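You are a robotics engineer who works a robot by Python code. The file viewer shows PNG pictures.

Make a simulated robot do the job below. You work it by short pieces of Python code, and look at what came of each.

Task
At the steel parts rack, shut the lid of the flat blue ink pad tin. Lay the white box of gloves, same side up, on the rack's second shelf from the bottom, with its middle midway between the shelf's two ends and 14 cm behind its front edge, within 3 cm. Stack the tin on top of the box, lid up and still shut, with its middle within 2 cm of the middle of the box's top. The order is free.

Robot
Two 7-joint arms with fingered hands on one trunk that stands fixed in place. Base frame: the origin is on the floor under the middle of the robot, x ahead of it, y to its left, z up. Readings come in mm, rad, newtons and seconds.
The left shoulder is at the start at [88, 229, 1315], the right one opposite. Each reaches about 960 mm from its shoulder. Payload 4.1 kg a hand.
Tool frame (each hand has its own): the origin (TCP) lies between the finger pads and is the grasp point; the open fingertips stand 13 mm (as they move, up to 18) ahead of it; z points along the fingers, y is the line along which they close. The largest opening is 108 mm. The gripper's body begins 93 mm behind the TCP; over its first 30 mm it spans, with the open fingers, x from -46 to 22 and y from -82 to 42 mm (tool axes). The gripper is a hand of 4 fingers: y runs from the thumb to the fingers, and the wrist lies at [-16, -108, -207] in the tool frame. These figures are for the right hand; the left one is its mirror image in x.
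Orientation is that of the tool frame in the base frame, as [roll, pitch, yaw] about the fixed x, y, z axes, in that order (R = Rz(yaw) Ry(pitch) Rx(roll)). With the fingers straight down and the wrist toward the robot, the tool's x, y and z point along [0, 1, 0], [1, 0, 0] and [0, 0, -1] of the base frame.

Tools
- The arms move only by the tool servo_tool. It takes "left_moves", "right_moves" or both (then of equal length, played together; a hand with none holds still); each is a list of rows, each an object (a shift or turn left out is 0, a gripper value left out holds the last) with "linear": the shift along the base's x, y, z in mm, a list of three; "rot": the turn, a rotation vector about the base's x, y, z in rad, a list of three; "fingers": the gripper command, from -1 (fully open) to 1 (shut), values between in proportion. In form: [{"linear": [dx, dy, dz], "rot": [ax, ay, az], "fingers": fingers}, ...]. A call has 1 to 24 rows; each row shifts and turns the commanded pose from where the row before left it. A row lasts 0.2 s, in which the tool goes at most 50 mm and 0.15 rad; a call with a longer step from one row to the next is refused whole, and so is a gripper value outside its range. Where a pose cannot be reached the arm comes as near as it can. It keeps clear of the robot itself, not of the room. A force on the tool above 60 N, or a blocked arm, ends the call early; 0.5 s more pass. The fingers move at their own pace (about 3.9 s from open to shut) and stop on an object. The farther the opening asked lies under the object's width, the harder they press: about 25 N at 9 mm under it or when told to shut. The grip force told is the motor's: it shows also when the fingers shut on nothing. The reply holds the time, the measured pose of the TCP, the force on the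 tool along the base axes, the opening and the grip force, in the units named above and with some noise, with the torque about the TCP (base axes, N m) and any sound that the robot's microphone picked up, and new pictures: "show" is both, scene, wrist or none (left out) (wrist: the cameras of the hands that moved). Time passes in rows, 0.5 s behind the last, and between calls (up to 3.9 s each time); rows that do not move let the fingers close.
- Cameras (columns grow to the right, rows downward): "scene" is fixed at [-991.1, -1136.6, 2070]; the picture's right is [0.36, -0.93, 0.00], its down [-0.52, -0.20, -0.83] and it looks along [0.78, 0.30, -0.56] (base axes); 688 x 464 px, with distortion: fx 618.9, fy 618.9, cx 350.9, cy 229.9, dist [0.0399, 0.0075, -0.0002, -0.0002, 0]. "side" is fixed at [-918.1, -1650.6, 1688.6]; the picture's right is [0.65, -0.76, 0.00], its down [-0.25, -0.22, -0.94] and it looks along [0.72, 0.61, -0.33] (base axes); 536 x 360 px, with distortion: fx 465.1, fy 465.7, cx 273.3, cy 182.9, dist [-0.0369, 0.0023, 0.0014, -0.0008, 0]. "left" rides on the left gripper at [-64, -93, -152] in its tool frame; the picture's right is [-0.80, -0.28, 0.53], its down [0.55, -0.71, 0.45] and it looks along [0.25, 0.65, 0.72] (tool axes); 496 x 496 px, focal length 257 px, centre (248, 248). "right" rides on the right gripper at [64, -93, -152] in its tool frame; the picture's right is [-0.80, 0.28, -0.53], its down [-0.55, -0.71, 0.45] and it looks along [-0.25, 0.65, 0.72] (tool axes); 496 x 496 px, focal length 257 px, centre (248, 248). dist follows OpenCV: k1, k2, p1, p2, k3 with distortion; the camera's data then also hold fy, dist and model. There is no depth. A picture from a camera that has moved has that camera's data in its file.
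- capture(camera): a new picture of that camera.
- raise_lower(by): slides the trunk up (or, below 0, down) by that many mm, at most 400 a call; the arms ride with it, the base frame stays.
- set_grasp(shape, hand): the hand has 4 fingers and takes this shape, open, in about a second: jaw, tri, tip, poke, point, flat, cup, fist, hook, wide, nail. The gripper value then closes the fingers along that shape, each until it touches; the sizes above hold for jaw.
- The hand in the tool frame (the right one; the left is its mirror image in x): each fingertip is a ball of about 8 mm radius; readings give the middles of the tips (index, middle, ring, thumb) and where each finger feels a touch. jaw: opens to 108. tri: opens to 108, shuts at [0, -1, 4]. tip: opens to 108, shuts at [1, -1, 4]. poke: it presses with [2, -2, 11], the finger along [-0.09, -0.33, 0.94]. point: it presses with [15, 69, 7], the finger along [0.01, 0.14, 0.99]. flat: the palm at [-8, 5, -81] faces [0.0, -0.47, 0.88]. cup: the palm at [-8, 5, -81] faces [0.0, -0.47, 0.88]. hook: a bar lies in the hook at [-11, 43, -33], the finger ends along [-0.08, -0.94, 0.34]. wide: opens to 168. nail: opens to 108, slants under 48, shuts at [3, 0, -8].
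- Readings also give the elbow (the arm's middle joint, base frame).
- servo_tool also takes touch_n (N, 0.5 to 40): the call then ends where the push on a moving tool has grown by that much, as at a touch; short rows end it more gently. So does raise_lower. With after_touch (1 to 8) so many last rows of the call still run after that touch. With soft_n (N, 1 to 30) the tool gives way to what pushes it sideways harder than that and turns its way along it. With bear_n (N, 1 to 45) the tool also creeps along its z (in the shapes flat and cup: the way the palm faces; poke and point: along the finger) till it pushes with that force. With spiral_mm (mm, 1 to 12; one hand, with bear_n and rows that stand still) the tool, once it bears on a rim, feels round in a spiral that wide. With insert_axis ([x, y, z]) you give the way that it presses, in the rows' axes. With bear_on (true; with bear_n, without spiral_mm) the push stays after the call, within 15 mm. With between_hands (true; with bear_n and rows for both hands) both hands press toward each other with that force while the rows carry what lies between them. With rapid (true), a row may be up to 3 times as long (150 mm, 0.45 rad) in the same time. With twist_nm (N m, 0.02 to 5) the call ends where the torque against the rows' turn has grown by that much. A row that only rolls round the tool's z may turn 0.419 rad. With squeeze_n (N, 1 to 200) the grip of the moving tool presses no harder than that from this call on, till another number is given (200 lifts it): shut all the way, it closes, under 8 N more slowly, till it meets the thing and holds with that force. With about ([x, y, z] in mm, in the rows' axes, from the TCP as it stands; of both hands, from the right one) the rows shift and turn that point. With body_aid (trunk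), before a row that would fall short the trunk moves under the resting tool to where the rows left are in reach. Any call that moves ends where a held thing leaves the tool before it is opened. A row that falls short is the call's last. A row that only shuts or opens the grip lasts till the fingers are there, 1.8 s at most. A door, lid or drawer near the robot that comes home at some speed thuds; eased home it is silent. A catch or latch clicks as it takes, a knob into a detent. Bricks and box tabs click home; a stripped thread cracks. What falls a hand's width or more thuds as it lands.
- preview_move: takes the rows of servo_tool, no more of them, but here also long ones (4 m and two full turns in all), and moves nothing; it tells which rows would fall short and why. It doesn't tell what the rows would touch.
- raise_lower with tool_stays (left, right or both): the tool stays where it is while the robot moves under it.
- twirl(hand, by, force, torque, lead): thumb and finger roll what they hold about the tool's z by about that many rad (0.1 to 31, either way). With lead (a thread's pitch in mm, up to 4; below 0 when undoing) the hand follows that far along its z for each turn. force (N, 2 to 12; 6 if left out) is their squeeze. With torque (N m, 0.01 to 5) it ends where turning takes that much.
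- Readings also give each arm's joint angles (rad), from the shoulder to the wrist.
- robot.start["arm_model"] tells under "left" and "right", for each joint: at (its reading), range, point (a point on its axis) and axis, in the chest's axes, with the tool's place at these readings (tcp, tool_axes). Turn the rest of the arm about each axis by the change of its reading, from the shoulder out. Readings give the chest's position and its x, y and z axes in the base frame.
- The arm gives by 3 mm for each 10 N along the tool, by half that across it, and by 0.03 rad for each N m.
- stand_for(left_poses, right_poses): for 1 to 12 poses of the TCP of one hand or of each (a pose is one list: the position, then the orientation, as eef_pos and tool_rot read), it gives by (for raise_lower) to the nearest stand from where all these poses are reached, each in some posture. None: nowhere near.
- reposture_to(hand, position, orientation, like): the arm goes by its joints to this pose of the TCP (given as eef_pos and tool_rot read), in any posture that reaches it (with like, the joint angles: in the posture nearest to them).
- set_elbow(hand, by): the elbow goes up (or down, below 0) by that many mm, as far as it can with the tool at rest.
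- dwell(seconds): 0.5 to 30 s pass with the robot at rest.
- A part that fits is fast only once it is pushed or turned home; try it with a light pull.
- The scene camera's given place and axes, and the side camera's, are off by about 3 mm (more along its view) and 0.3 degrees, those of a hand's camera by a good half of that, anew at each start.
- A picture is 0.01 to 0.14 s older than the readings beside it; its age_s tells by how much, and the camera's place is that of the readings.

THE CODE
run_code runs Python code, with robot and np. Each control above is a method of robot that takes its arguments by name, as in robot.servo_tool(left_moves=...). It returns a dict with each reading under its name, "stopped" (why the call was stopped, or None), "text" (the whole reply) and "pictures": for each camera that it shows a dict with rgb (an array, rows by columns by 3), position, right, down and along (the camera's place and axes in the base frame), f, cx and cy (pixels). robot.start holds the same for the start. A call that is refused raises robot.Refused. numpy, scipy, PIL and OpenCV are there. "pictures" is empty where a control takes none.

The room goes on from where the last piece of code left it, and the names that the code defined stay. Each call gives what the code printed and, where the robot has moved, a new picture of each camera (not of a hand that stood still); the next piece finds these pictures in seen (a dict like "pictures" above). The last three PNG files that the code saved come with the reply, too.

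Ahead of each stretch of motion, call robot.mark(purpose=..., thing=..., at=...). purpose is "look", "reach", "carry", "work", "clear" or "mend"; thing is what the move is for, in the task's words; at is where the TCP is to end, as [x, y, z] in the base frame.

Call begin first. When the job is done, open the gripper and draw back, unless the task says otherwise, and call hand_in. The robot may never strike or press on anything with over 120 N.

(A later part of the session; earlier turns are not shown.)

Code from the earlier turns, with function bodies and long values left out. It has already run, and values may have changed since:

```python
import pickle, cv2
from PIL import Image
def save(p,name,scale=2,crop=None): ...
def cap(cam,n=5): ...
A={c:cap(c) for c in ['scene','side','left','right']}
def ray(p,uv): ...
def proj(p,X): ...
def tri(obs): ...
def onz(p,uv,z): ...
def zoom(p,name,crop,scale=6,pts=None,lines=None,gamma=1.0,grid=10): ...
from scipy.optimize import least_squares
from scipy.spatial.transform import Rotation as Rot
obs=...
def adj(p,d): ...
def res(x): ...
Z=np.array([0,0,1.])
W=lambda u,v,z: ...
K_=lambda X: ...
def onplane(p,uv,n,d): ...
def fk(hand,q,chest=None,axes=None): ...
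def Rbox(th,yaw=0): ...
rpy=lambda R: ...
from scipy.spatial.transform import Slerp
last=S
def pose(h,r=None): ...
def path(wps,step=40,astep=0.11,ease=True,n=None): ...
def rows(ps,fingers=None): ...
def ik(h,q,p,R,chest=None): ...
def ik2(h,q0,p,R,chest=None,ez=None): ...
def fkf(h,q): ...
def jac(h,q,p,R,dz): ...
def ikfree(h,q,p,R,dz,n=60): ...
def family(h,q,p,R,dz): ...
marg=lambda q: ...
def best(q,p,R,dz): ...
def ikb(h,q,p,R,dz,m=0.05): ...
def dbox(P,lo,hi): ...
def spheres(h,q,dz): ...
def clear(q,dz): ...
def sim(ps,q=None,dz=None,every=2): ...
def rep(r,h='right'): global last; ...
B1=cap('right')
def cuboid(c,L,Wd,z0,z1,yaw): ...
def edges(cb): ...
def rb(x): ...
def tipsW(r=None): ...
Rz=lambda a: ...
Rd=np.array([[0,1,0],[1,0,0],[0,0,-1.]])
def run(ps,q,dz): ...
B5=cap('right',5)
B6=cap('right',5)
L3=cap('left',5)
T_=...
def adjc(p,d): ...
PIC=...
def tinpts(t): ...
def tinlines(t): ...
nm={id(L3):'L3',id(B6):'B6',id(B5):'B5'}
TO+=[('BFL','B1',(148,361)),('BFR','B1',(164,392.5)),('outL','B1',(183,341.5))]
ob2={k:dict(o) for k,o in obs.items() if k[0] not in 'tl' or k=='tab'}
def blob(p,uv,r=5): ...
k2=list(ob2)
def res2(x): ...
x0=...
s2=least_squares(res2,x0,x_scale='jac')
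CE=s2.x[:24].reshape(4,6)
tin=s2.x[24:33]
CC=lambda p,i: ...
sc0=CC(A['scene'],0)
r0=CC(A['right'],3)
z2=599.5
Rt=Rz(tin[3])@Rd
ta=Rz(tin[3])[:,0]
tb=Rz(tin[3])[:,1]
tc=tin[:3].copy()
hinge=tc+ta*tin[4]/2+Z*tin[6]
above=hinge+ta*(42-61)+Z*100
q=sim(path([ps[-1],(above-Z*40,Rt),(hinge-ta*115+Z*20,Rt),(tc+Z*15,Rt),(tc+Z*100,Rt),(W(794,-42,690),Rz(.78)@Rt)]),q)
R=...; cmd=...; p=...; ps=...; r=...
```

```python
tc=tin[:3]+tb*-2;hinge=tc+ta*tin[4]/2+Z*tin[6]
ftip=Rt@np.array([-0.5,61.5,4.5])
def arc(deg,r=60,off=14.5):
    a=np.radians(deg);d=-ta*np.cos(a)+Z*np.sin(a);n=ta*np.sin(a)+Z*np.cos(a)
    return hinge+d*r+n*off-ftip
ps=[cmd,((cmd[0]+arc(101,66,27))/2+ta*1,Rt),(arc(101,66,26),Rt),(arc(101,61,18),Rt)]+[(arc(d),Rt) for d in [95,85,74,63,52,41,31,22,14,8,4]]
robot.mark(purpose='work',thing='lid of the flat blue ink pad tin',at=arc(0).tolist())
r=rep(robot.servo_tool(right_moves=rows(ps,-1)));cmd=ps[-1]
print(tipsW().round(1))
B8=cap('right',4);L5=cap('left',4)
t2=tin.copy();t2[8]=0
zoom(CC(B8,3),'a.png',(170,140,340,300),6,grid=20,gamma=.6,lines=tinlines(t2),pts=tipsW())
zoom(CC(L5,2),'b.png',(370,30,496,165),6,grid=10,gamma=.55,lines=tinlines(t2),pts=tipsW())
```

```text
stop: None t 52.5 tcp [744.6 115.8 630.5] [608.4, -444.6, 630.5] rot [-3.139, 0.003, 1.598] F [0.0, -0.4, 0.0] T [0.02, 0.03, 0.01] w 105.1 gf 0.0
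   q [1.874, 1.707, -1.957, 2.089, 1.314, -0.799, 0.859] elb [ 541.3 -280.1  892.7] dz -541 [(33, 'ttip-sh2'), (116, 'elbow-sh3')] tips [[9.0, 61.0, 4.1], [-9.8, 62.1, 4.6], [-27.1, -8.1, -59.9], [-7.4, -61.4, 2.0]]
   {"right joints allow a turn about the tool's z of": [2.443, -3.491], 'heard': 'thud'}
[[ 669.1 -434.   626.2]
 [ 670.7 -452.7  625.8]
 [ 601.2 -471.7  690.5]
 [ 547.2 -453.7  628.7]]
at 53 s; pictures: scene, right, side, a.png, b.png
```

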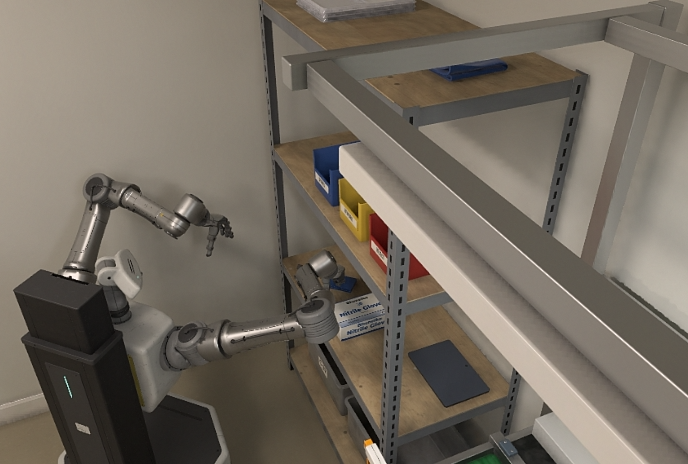

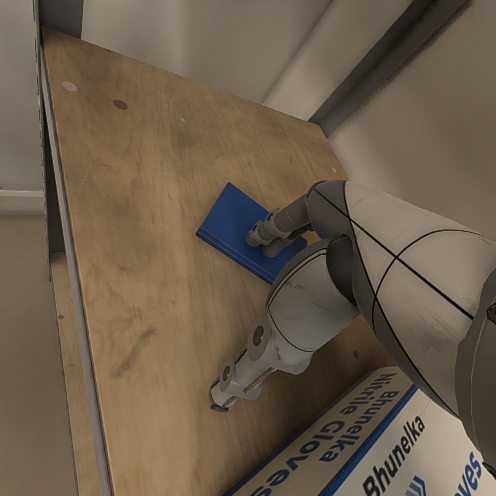

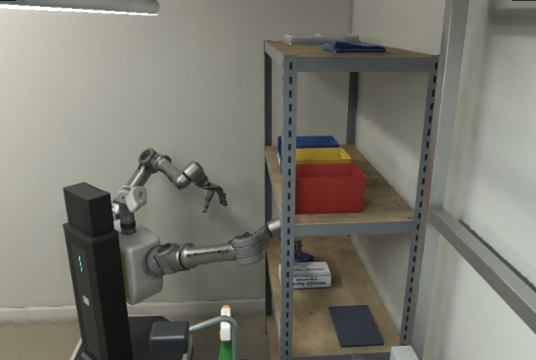

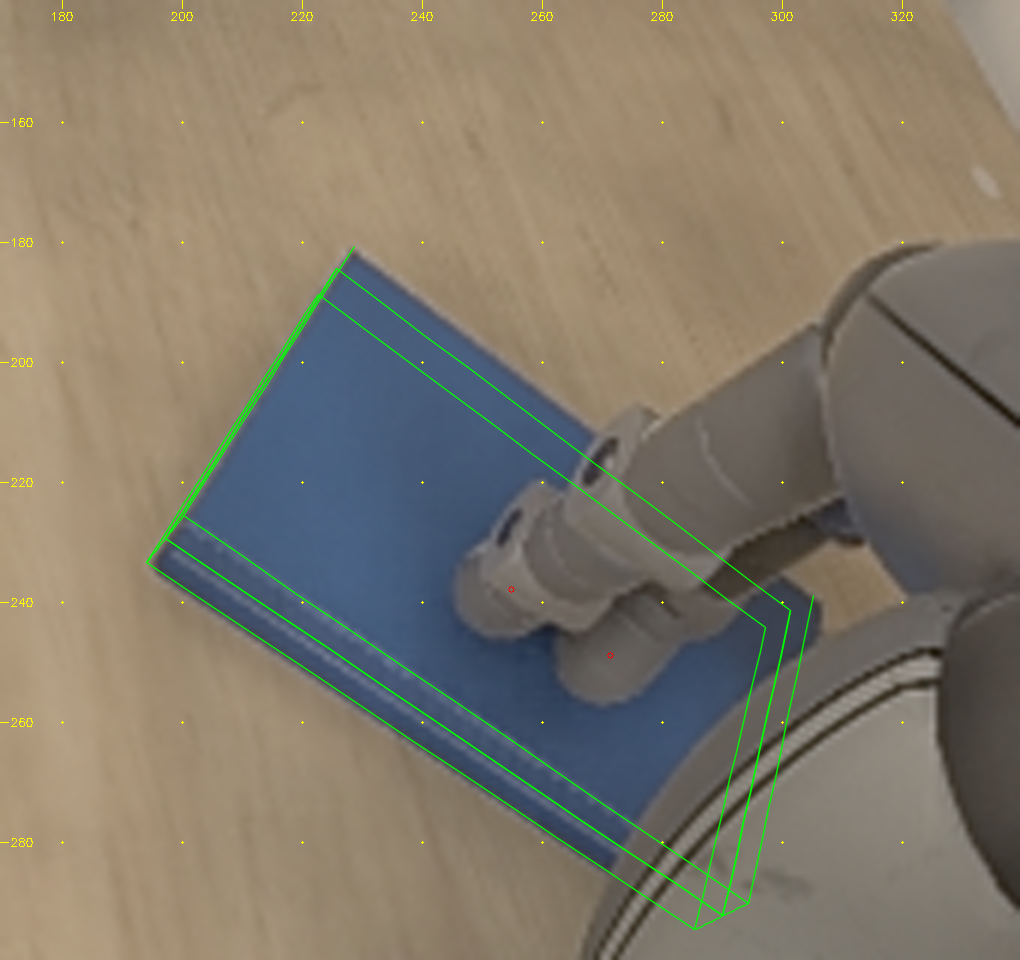

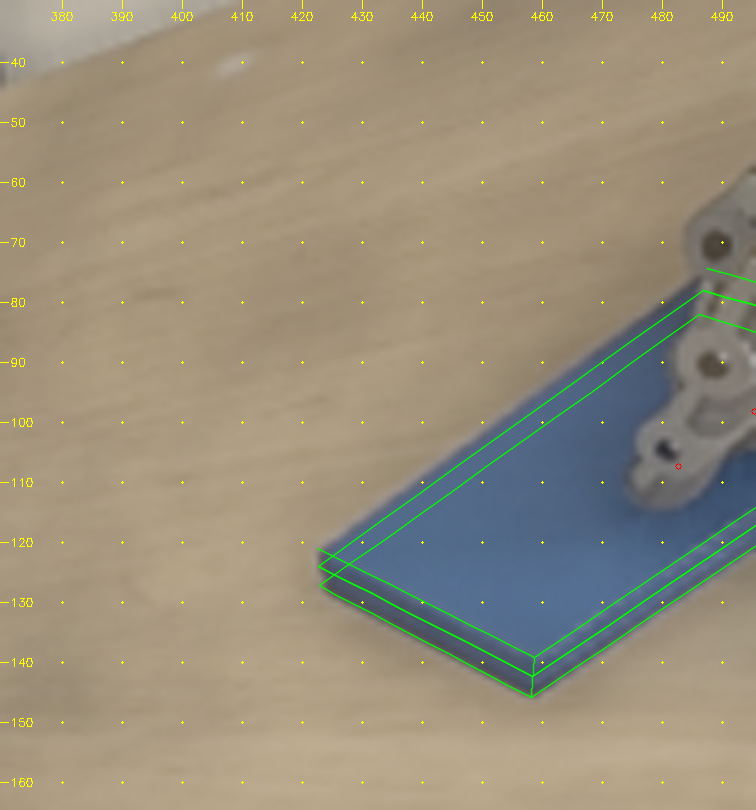

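```python
robot.mark(purpose='work',thing='lid of the flat blue ink pad tin',at=arc(0).tolist())
r=rep(robot.servo_tool(right_moves=[dict(linear=[0,0,-1.5])]*9,touch_n=8))
print(tipsW().round(1))
B9=cap('right',6);L6=cap('left',6)
zoom(CC(B9,3),'a.png',(180,160,320,300),7,grid=20,gamma=.5)
zoom(CC(L6,2),'b.png',(410,80,496,160),11,grid=10,gamma=.5)
```

```text
stop: stopped in row 7 (right hand): the force on the tool changed by as much as was asked; the commanded pose now lies on the row's line, as far along as the tool got t 54.5 tcp [745.1 117.4 626.6] [609.9, -443.9, 626.6] rot [3.128, 0.001, 1.594] F [-0.1, -1.4, 2.2] T [-0.02, -0.16, -0.04] w 105.1 gf 0.2
   q [1.855, 1.71, -1.953, 2.098, 1.272, -0.78, 0.892] elb [ 541.4 -284.3  890.9] dz -541 [(29, 'ttip-sh2'), (118, 'elbow-sh3')] tips [[9.0, 61.0, 4.1], [-8.7, 61.9, 2.9], [-27.1, -8.1, -59.9], [-7.4, -61.4, 2.0]]
   {'right_touch': [None, [-10.7, 63.7, 12.9], None, None], "right joints allow a turn about the tool's z of": [2.443, -3.491], 'stopped in row 7 (right hand)': "the force on the tool changed by as much as was asked; the commanded pose now lies on the row's line, as far along as the tool got"}
[[ 670.7 -433.5  623.3]
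 [ 672.  -451.2  624.6]
 [ 601.6 -471.1  686.4]
 [ 548.7 -452.7  623.8]]
at 55 s; pictures: scene, right, side, a.png, b.png
```

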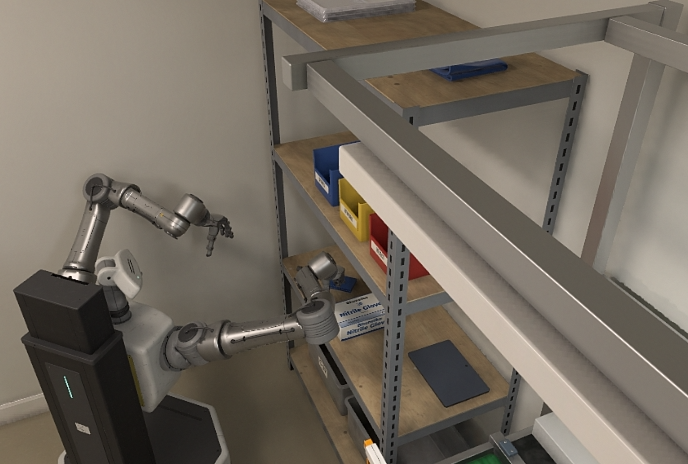

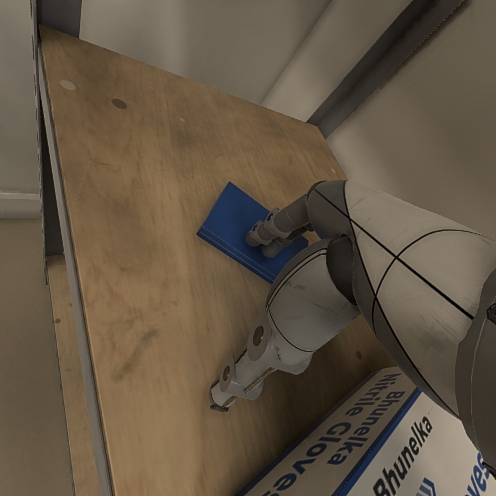

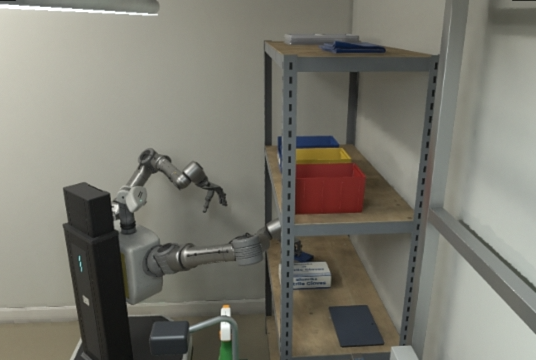

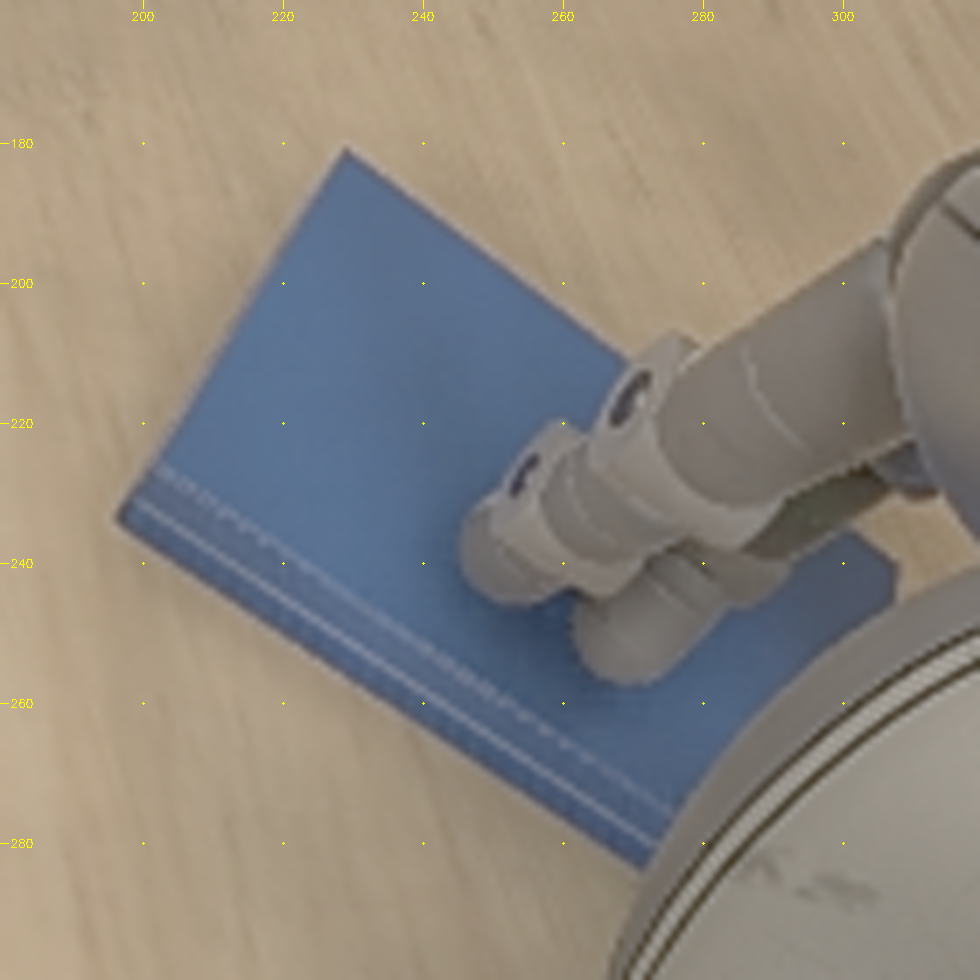

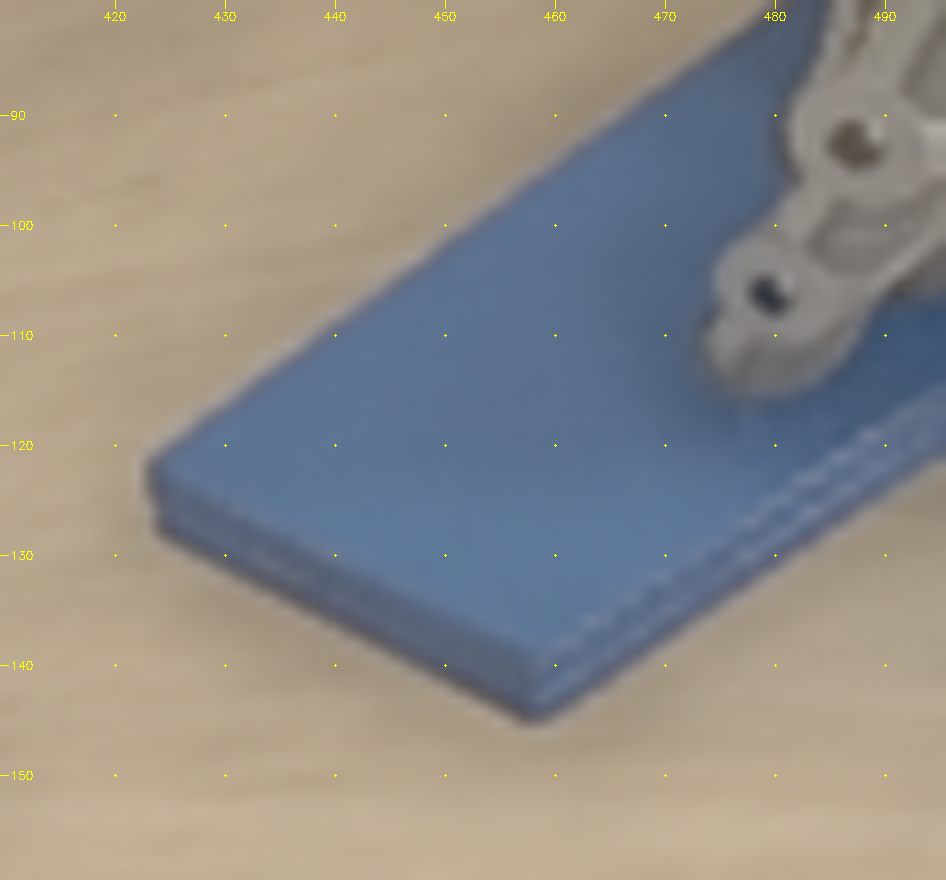

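```python
pB=CC(B9,3)
print([onz(pB,uv,614.3) for uv in [(229,180.3),(307.7,240.5),(202,225.5),(276,276)]],[onz(pB,uv,600.3) for uv in [(195.7,233.5),(271.5,284.3)]])
tc=np.array([692.7,-443.3,600.3])
Rp=Rot.from_rotvec(-0.04*tb).as_matrix()@Rt
p,_=pose('right');p[2]=625.7
gp=tc+tb*3
robot.mark(purpose='reach',thing='flat blue ink pad tin',at=(gp+Z*16).tolist())
ps=[(p,Rt),(p+[4,0,8],Rt),(p+[24,1,12],Rt),(p+[52,2,12],Rot.from_rotvec(-0.02*tb).as_matrix()@Rt),(gp+[-7,0,36],Rp),(gp+[0,0,32],Rp),(gp+Z*25,Rp)]
rr=rows(ps,-0.68);rr[0]['fingers']=-1
r=rep(robot.servo_tool(right_moves=rr));cmd=ps[-1]
print(tipsW().round(1))
B10=cap('right',4);L7=cap('left',4)
zoom(CC(B10,3),'a.png',(130,200,330,420),5,grid=20,gamma=.5,pts=tipsW())
zoom(CC(L7,2),'b.png',(400,40,496,160),8,grid=10,gamma=.5,pts=tipsW())
```

```text
[array([ 723.7, -389.5,  614.3]), array([ 725.2, -496.9,  614.3]), array([ 653.3, -391.8,  614.3]), array([ 654.9, -471.2,  614.3])] [array([ 653.9, -391.8,  600.3]), array([ 655.5, -476.7,  600.3])]
stop: None t 56.2 tcp [801.  177.2 623.4] [691.7, -441.1, 623.4] rot [3.106, 0.0, 1.595] F [0.9, 0.2, 0.3] T [-0.02, 0.0, -0.01] w 93.4 gf 0.0
   q [1.815, 1.513, -1.943, 1.848, 1.351, -0.698, 0.836] elb [ 572.6 -213.3  896.3] dz -541 [(26, 'ttip-sh2'), (98, 'elbow-sh3')] tips [[9.2, 55.5, 5.2], [-9.9, 52.0, 3.2], [-27.1, -8.1, -59.9], [-5.6, -52.4, 2.7]]
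   {"right joints allow a turn about the tool's z of": [2.967, -1.92]}
[[ 747.1 -430.6  620.2]
 [ 744.  -449.7  622.1]
 [ 682.1 -468.4  683. ]
 [ 639.6 -448.   618.8]]
at 56 s; pictures: scene, right, side, a.png, b.png
```

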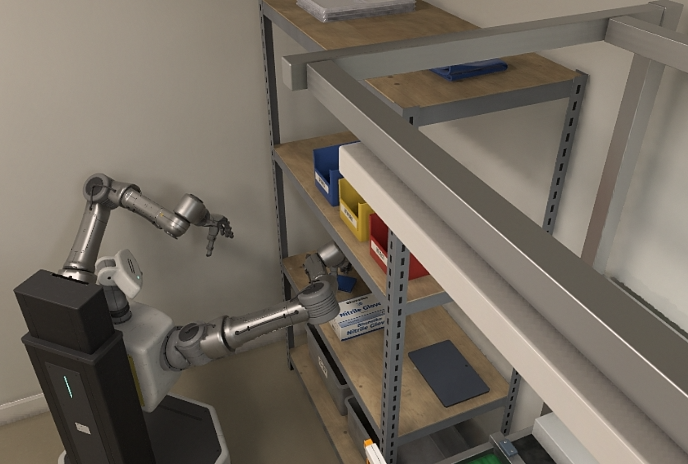

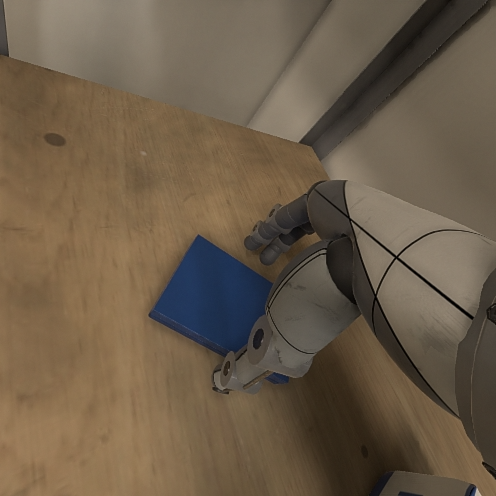

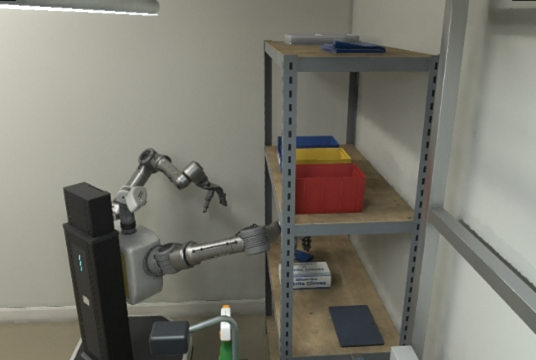

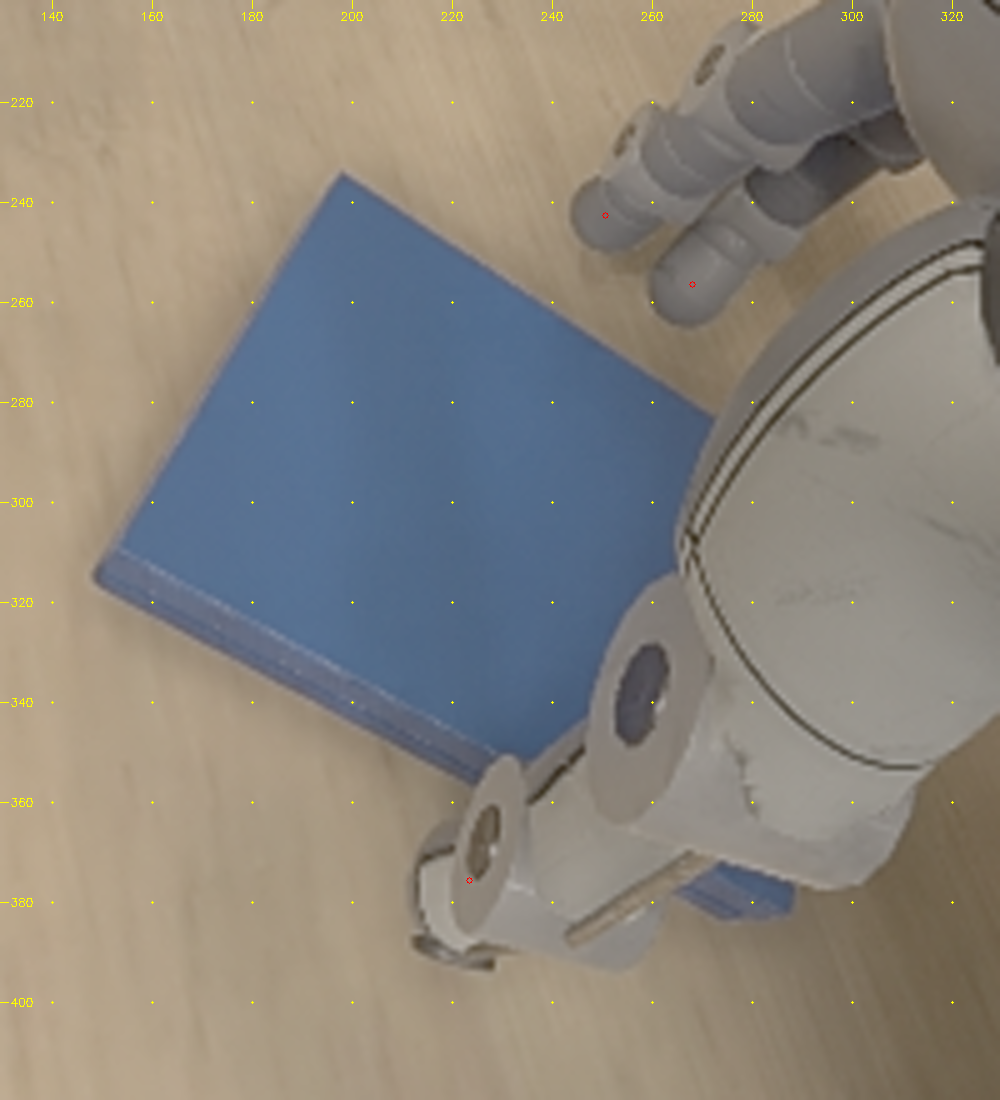

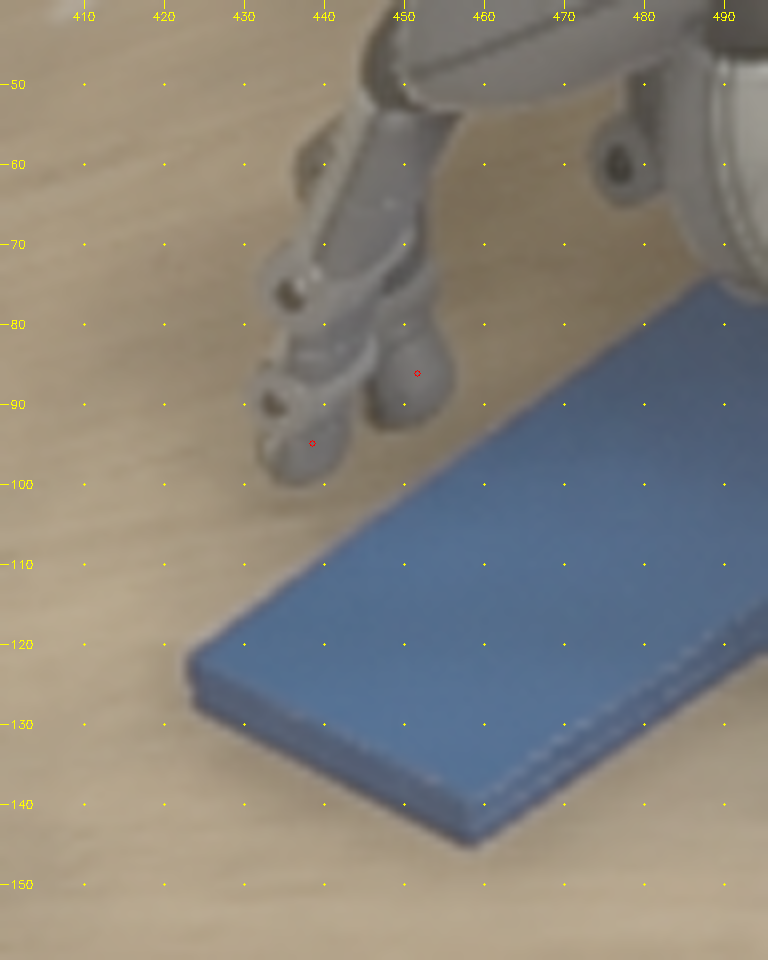

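```python
robot.mark(purpose='reach',thing='flat blue ink pad tin',at=[690,-441,613])
r=rep(robot.servo_tool(right_moves=[dict(linear=[-1,0,-3.5])]*2+[dict(linear=[0,0,-1.5])]*7,touch_n=3))
print(tipsW().round(1))
```

```text
stop: stopped in row 8 (right hand): the force on the tool changed by as much as was asked; the commanded pose now lies on the row's line, as far along as the tool got t 58.4 tcp [799.6 176.1 611.5] [689.9, -440.9, 611.5] rot [3.11, -0.003, 1.595] F [0.2, 0.8, 2.0] T [0.02, 0.08, 0.02] w 91.5 gf 0.1
   q [1.789, 1.515, -1.944, 1.861, 1.314, -0.682, 0.866] elb [ 571.9 -216.7  892.9] dz -541 [(14, 'ttip-sh2'), (101, 'elbow-sh3')] tips [[8.6, 52.7, 4.6], [-9.8, 52.8, 4.3], [-27.1, -8.1, -59.9], [-6.2, -53.5, 3.3]]
   {'right_touch': [None, None, None, [-1.6, -59.9, 11.3]], "right joints allow a turn about the tool's z of": [2.967, -2.094], 'stopped in row 8 (right hand)': "the force on the tool changed by as much as was asked; the commanded pose now lies on the row's line, as far along as the tool got"}
[[ 742.5 -431.   608.6]
 [ 743.  -449.4  608.8]
 [ 680.6 -468.4  671. ]
 [ 636.7 -448.4  606.5]]
at 58 s; pictures: scene, right, side
```

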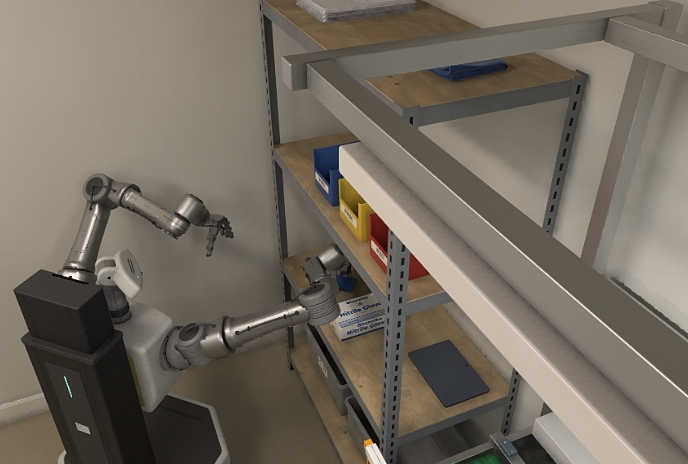

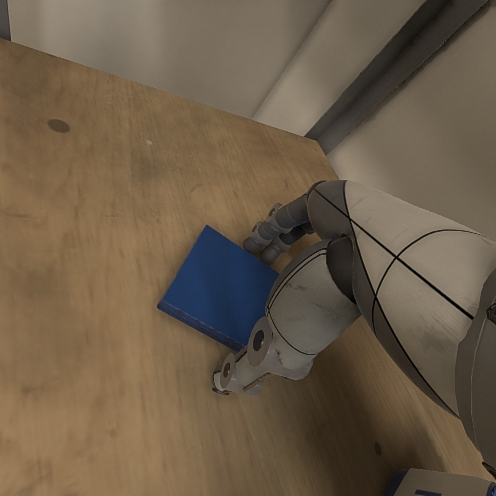

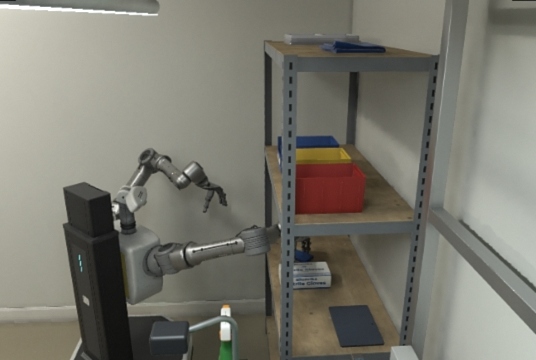

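```python
robot.mark(purpose='reach',thing='flat blue ink pad tin',at=[690,-441,612])
r=rep(robot.servo_tool(right_moves=[dict(fingers=1)]*3,squeeze_n=14,bear_n=2))
print(tipsW().round(1))
def touchW(r=None):
    r=r or last;p,R=pose('right',r);return [None if t is None else (p+R@np.array(t)).round(1).tolist() for t in r.get('right_touch',[])]
print(touchW())
B11=cap('right',4);L8=cap('left',4)
zoom(CC(B11,3),'a.png',(130,200,330,420),5,grid=20,gamma=.5,pts=tipsW())
zoom(CC(L8,2),'b.png',(400,40,496,160),8,grid=10,gamma=.5,pts=tipsW())
```

```text
stop: None t 61.0 tcp [798.3 176.3 612.7] [689.1, -439.8, 612.7] rot [3.11, 0.0, 1.596] F [-0.3, 0.6, -0.1] T [-0.02, 0.07, -0.01] w 64.6 gf 14.5
   q [1.789, 1.515, -1.943, 1.859, 1.318, -0.682, 0.862] elb [ 571.3 -217.2  890.7] dz -541 [(14, 'ttip-sh2'), (101, 'elbow-sh3')] tips [[10.8, 37.8, 4.7], [-10.3, 39.2, 4.3], [-27.5, -5.6, -71.0], [-4.9, -44.0, 3.3]]
   {'left_mean force': [-0.1, -0.29, 0.07], 'right_mean force': [-0.43, -0.25, 1.26], 'right_touch': [[10.2, 33.0, 4.4], [-9.7, 33.4, 3.8], None, [-3.6, -38.9, 4.3]], "right joints allow a turn about the tool's z of": [2.967, -2.094]}
[[ 726.7 -428.   609.2]
 [ 728.7 -449.1  609.6]
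 [ 682.  -467.5  683.5]
 [ 645.4 -445.8  608. ]]
[[722.0, -428.8, 609.3], [722.8, -448.7, 610.0], None, [650.5, -444.4, 607.2]]
at 61 s; pictures: scene, right, side, a.png, b.png
```

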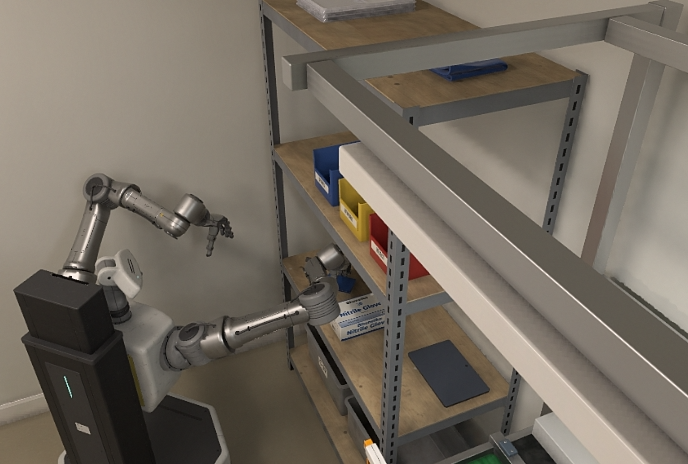

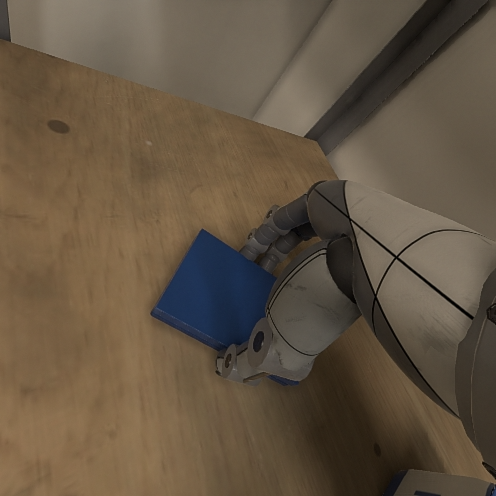

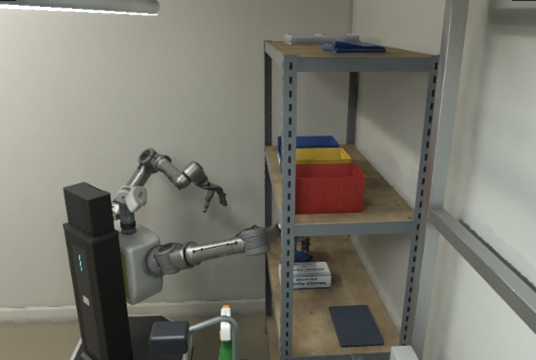

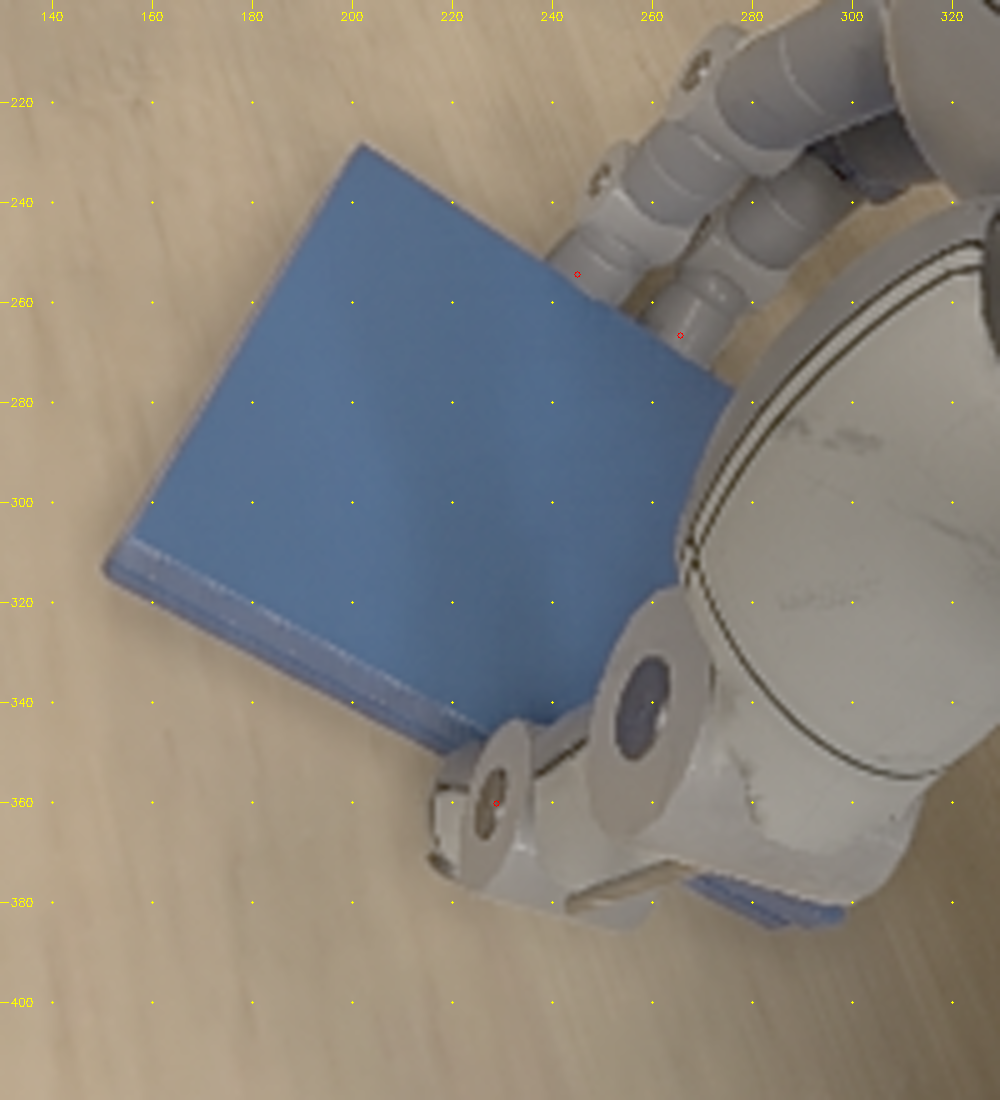

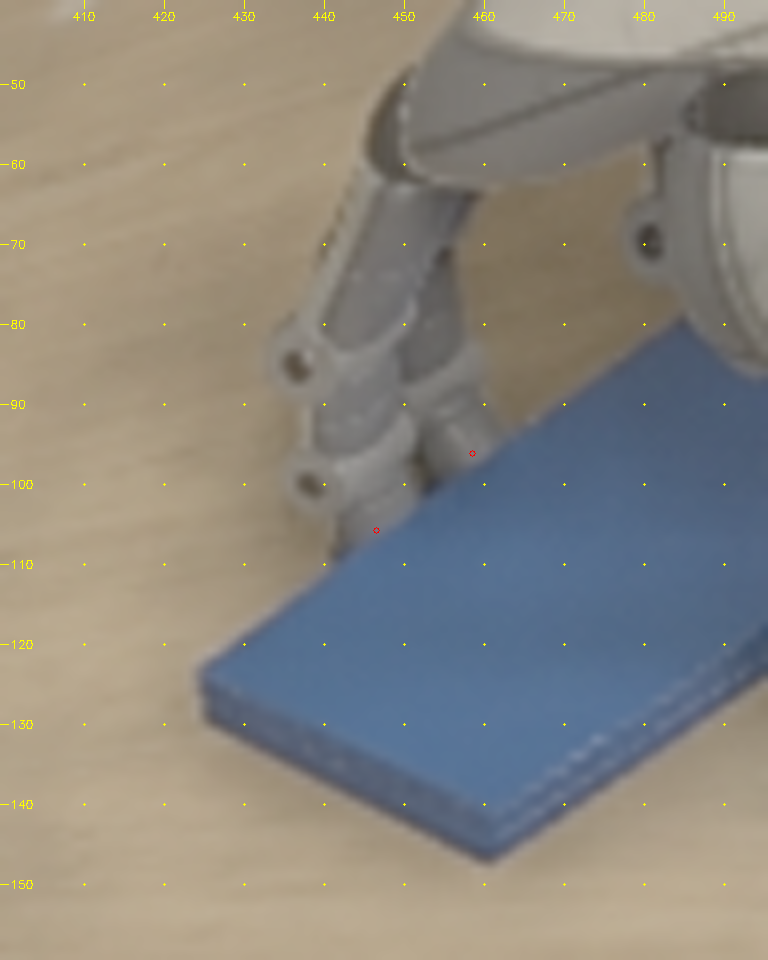

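```python
pg,Rgt=pose('right')
robot.mark(purpose='carry',thing='flat blue ink pad tin',at=W(795,-42,676).tolist())
r=rep(robot.servo_tool(right_moves=[dict(linear=[0,0,4]),dict(linear=[0,0,6]),dict(linear=[0,0,6])]))
print(touchW())
B12=cap('right',4);L9=cap('left',4);sc=cap('scene',5);sd=cap('side',5)
zoom(CC(B12,3),'a.png',(130,200,330,420),5,grid=20,gamma=.5)
zoom(CC(L9,2),'b.png',(400,40,496,160),8,grid=10,gamma=.5)
bxl=edges(cuboid([795,-44],213,117,599,661,0.005))
zoom(CC(sc,0),'c1.png',(315,280,405,350),8,grid=10,gamma=.7,lines=bxl)
zoom(CC(sd,1),'c2.png',(265,250,355,300),8,grid=10,gamma=.7,lines=bxl)
Image.fromarray(np.vstack([np.array(Image.open('c1.png')),np.array(Image.open('c2.png'))])).save('c.png')
for n in 'ab': Image.open(n+'.png').copy().save(n+'.png')
```

```text
stop: None t 62.1 tcp [798.3 175.4 628. ] [688.5, -440.5, 628.0] rot [3.106, -0.001, 1.594] F [-0.5, -1.2, -0.2] T [0.0, 0.03, -0.01] w 64.9 gf 13.8
   q [1.81, 1.522, -1.925, 1.857, 1.353, -0.71, 0.834] elb [ 569.7 -219.7  897.5] dz -541 [(30, 'ttip-sh2'), (99, 'elbow-sh3')] tips [[9.2, 39.0, 4.2], [-10.3, 39.2, 4.3], [-27.2, -4.7, -71.1], [-4.9, -44.0, 3.3]]
   {'right_touch': [[9.6, 33.4, 4.3], [-9.8, 33.3, 4.1], None, [-5.4, -38.4, 2.6]], "right joints allow a turn about the tool's z of": [2.967, -2.094]}
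[[721.8, -430.1, 624.9], [722.1, -449.5, 625.1], None, [650.4, -446.8, 624.0]]
at 62 s; pictures: scene, right, side, c.png, a.png, b.png
```

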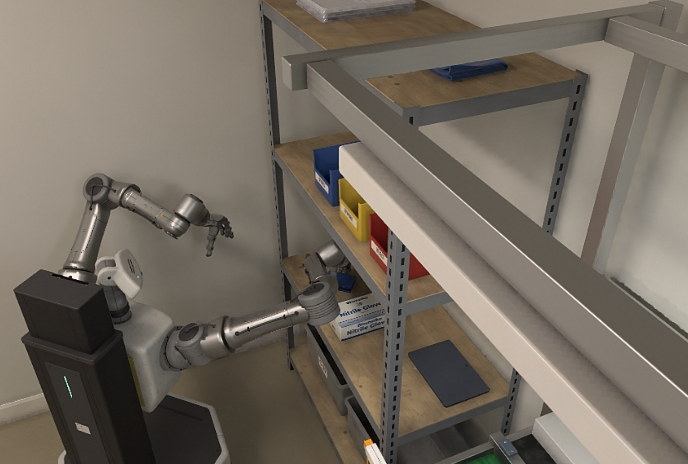

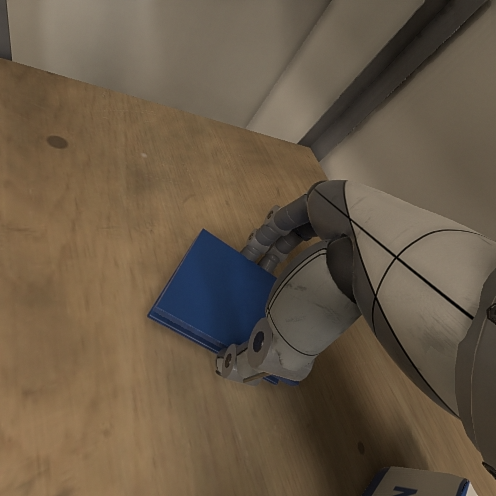

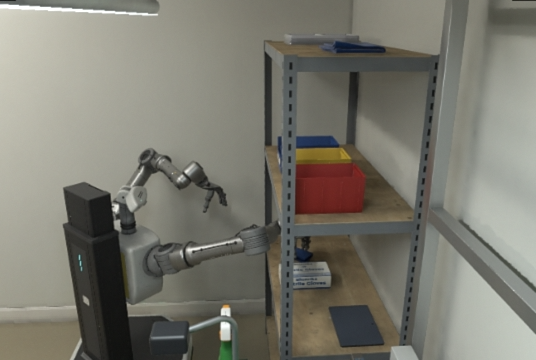

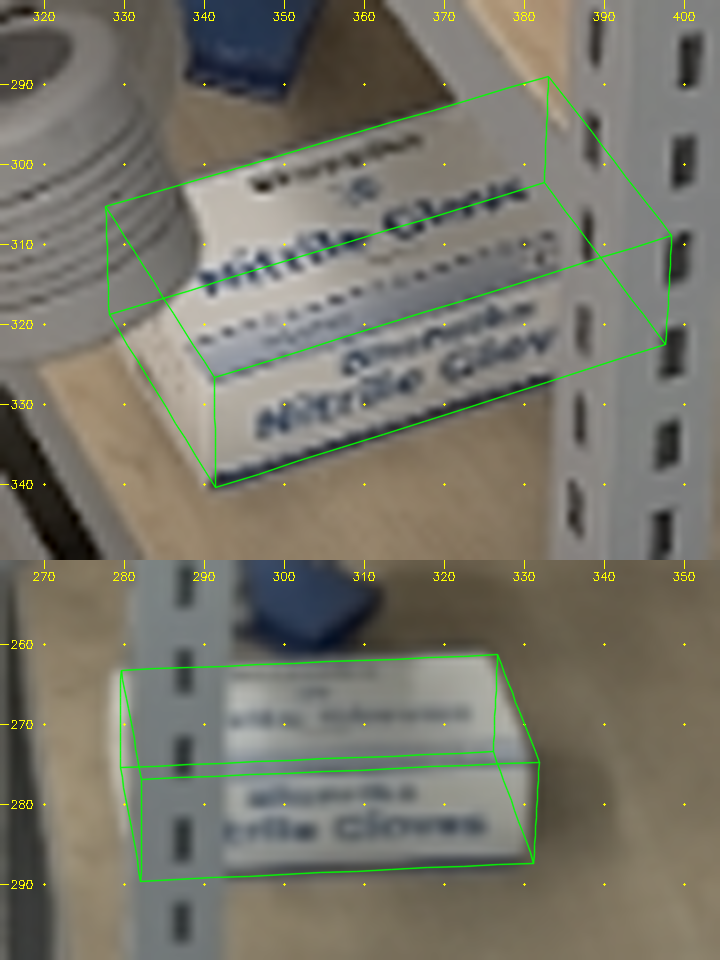

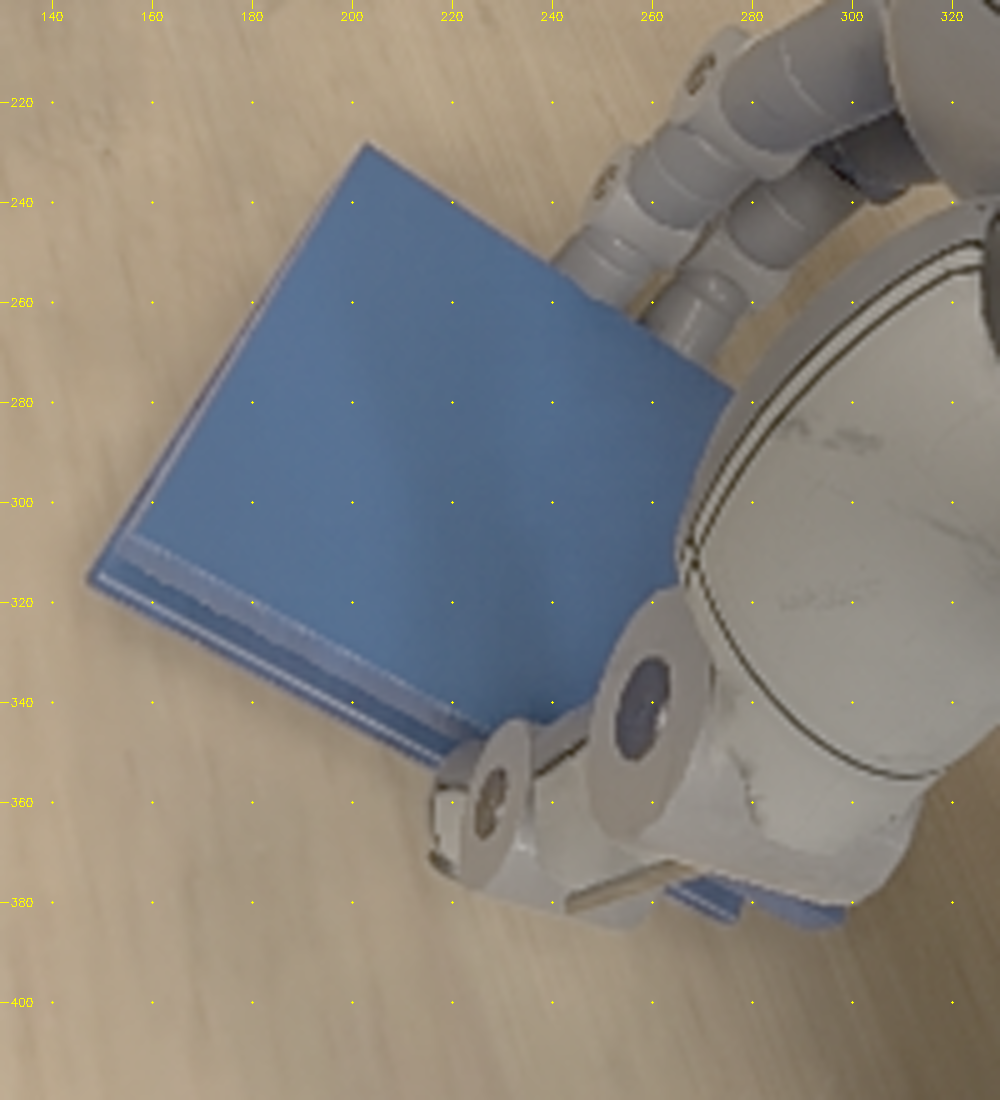

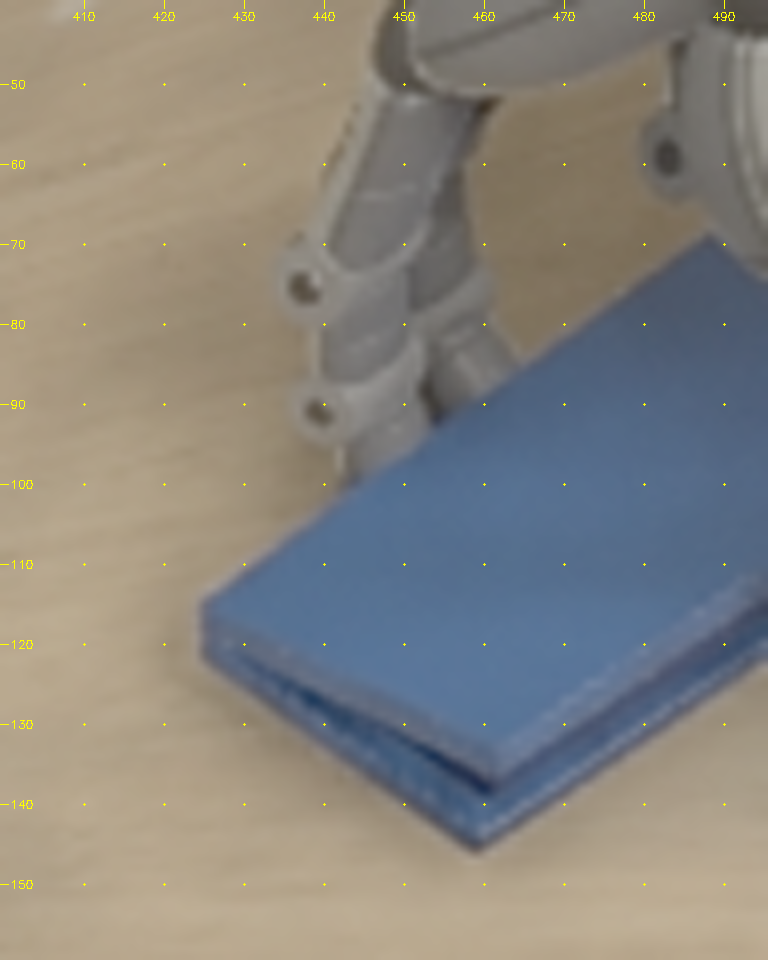

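```python
zoom(CC(B9,3),'a.png',(20,200,160,496),4,grid=20,gamma=.7,lines=[(W(650,40,598.5),W(650,380,598.5))])
print([K_(onz(CC(B9,3),uv,598.5)) for uv in [(105,495),(97,495),(75,300),(70,300)]])
zoom(CC(L9,2),'b.png',(415,105,485,152),15,grid=10,gamma=.5)
zoom(CC(L9,2),'c.png',(300,150,496,260),5,grid=20,gamma=.7,lines=[(W(650,40,598.5),W(650,380,598.5))])
p,R=pose('right')
Re=Rz(-np.pi/4-tin[3])@Rp
ps=path([(p,Rp),(W(780,176,615),Rz(-0.1)@Rp),(W(700,178,614),Rz(-0.7)@Rp),(W(678,178,613),Re)],step=20,astep=0.1)
q=sim(ps);print(robot.preview_move(right_moves=rows(ps))['text'])
```

```text
[array([647.3,  47.4, 598.5]), array([644.2,  49.2, 598.5]), array([647.3, 145.8, 598.5]), array([644.9, 146.4, 598.5])]
2 [775. 176. 615.] elb [ 571. -221.  894.] [ 1.78  1.53 -1.94  1.96  1.15 -0.78  1.15] 0.0 [(11, 'ttip-sh2'), (102, 'elbow-sh3')]
4 [751. 177. 614.] elb [ 572. -215.  896.] [ 1.79  1.51 -1.94  2.06  1.04 -0.96  1.45] 0.0 [(10, 'ttip-sh2'), (100, 'elbow-sh3')]
6 [727. 178. 614.] elb [ 575. -201.  900.] [ 1.81  1.47 -1.93  2.13  1.02 -1.14  1.69] 0.0 [(10, 'ttip-sh2'), (95, 'elbow-sh3')]
8 [700. 178. 614.] elb [ 577. -182.  906.] [ 1.84  1.42 -1.93  2.2   1.05 -1.32  1.93] 0.0 [(18, 'ttip-sh2'), (88, 'elbow-sh3')]
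10 [678. 178. 613.] elb [ 579. -168.  911.] [ 1.85  1.39 -1.92  2.24  1.1  -1.42  2.07] 0.001 [(29, 'fing-sh2'), (83, 'elbow-sh3')]
every row is in reach
right fingertips at the last pose, as now bent (base frame): [[641.0, -376.0, 610.0], [627.0, -389.0, 610.0], [582.0, -368.0, 683.0], [572.0, -327.0, 607.0]]
at 62 s; pictures: scene, side, a.png, b.png, c.png
```

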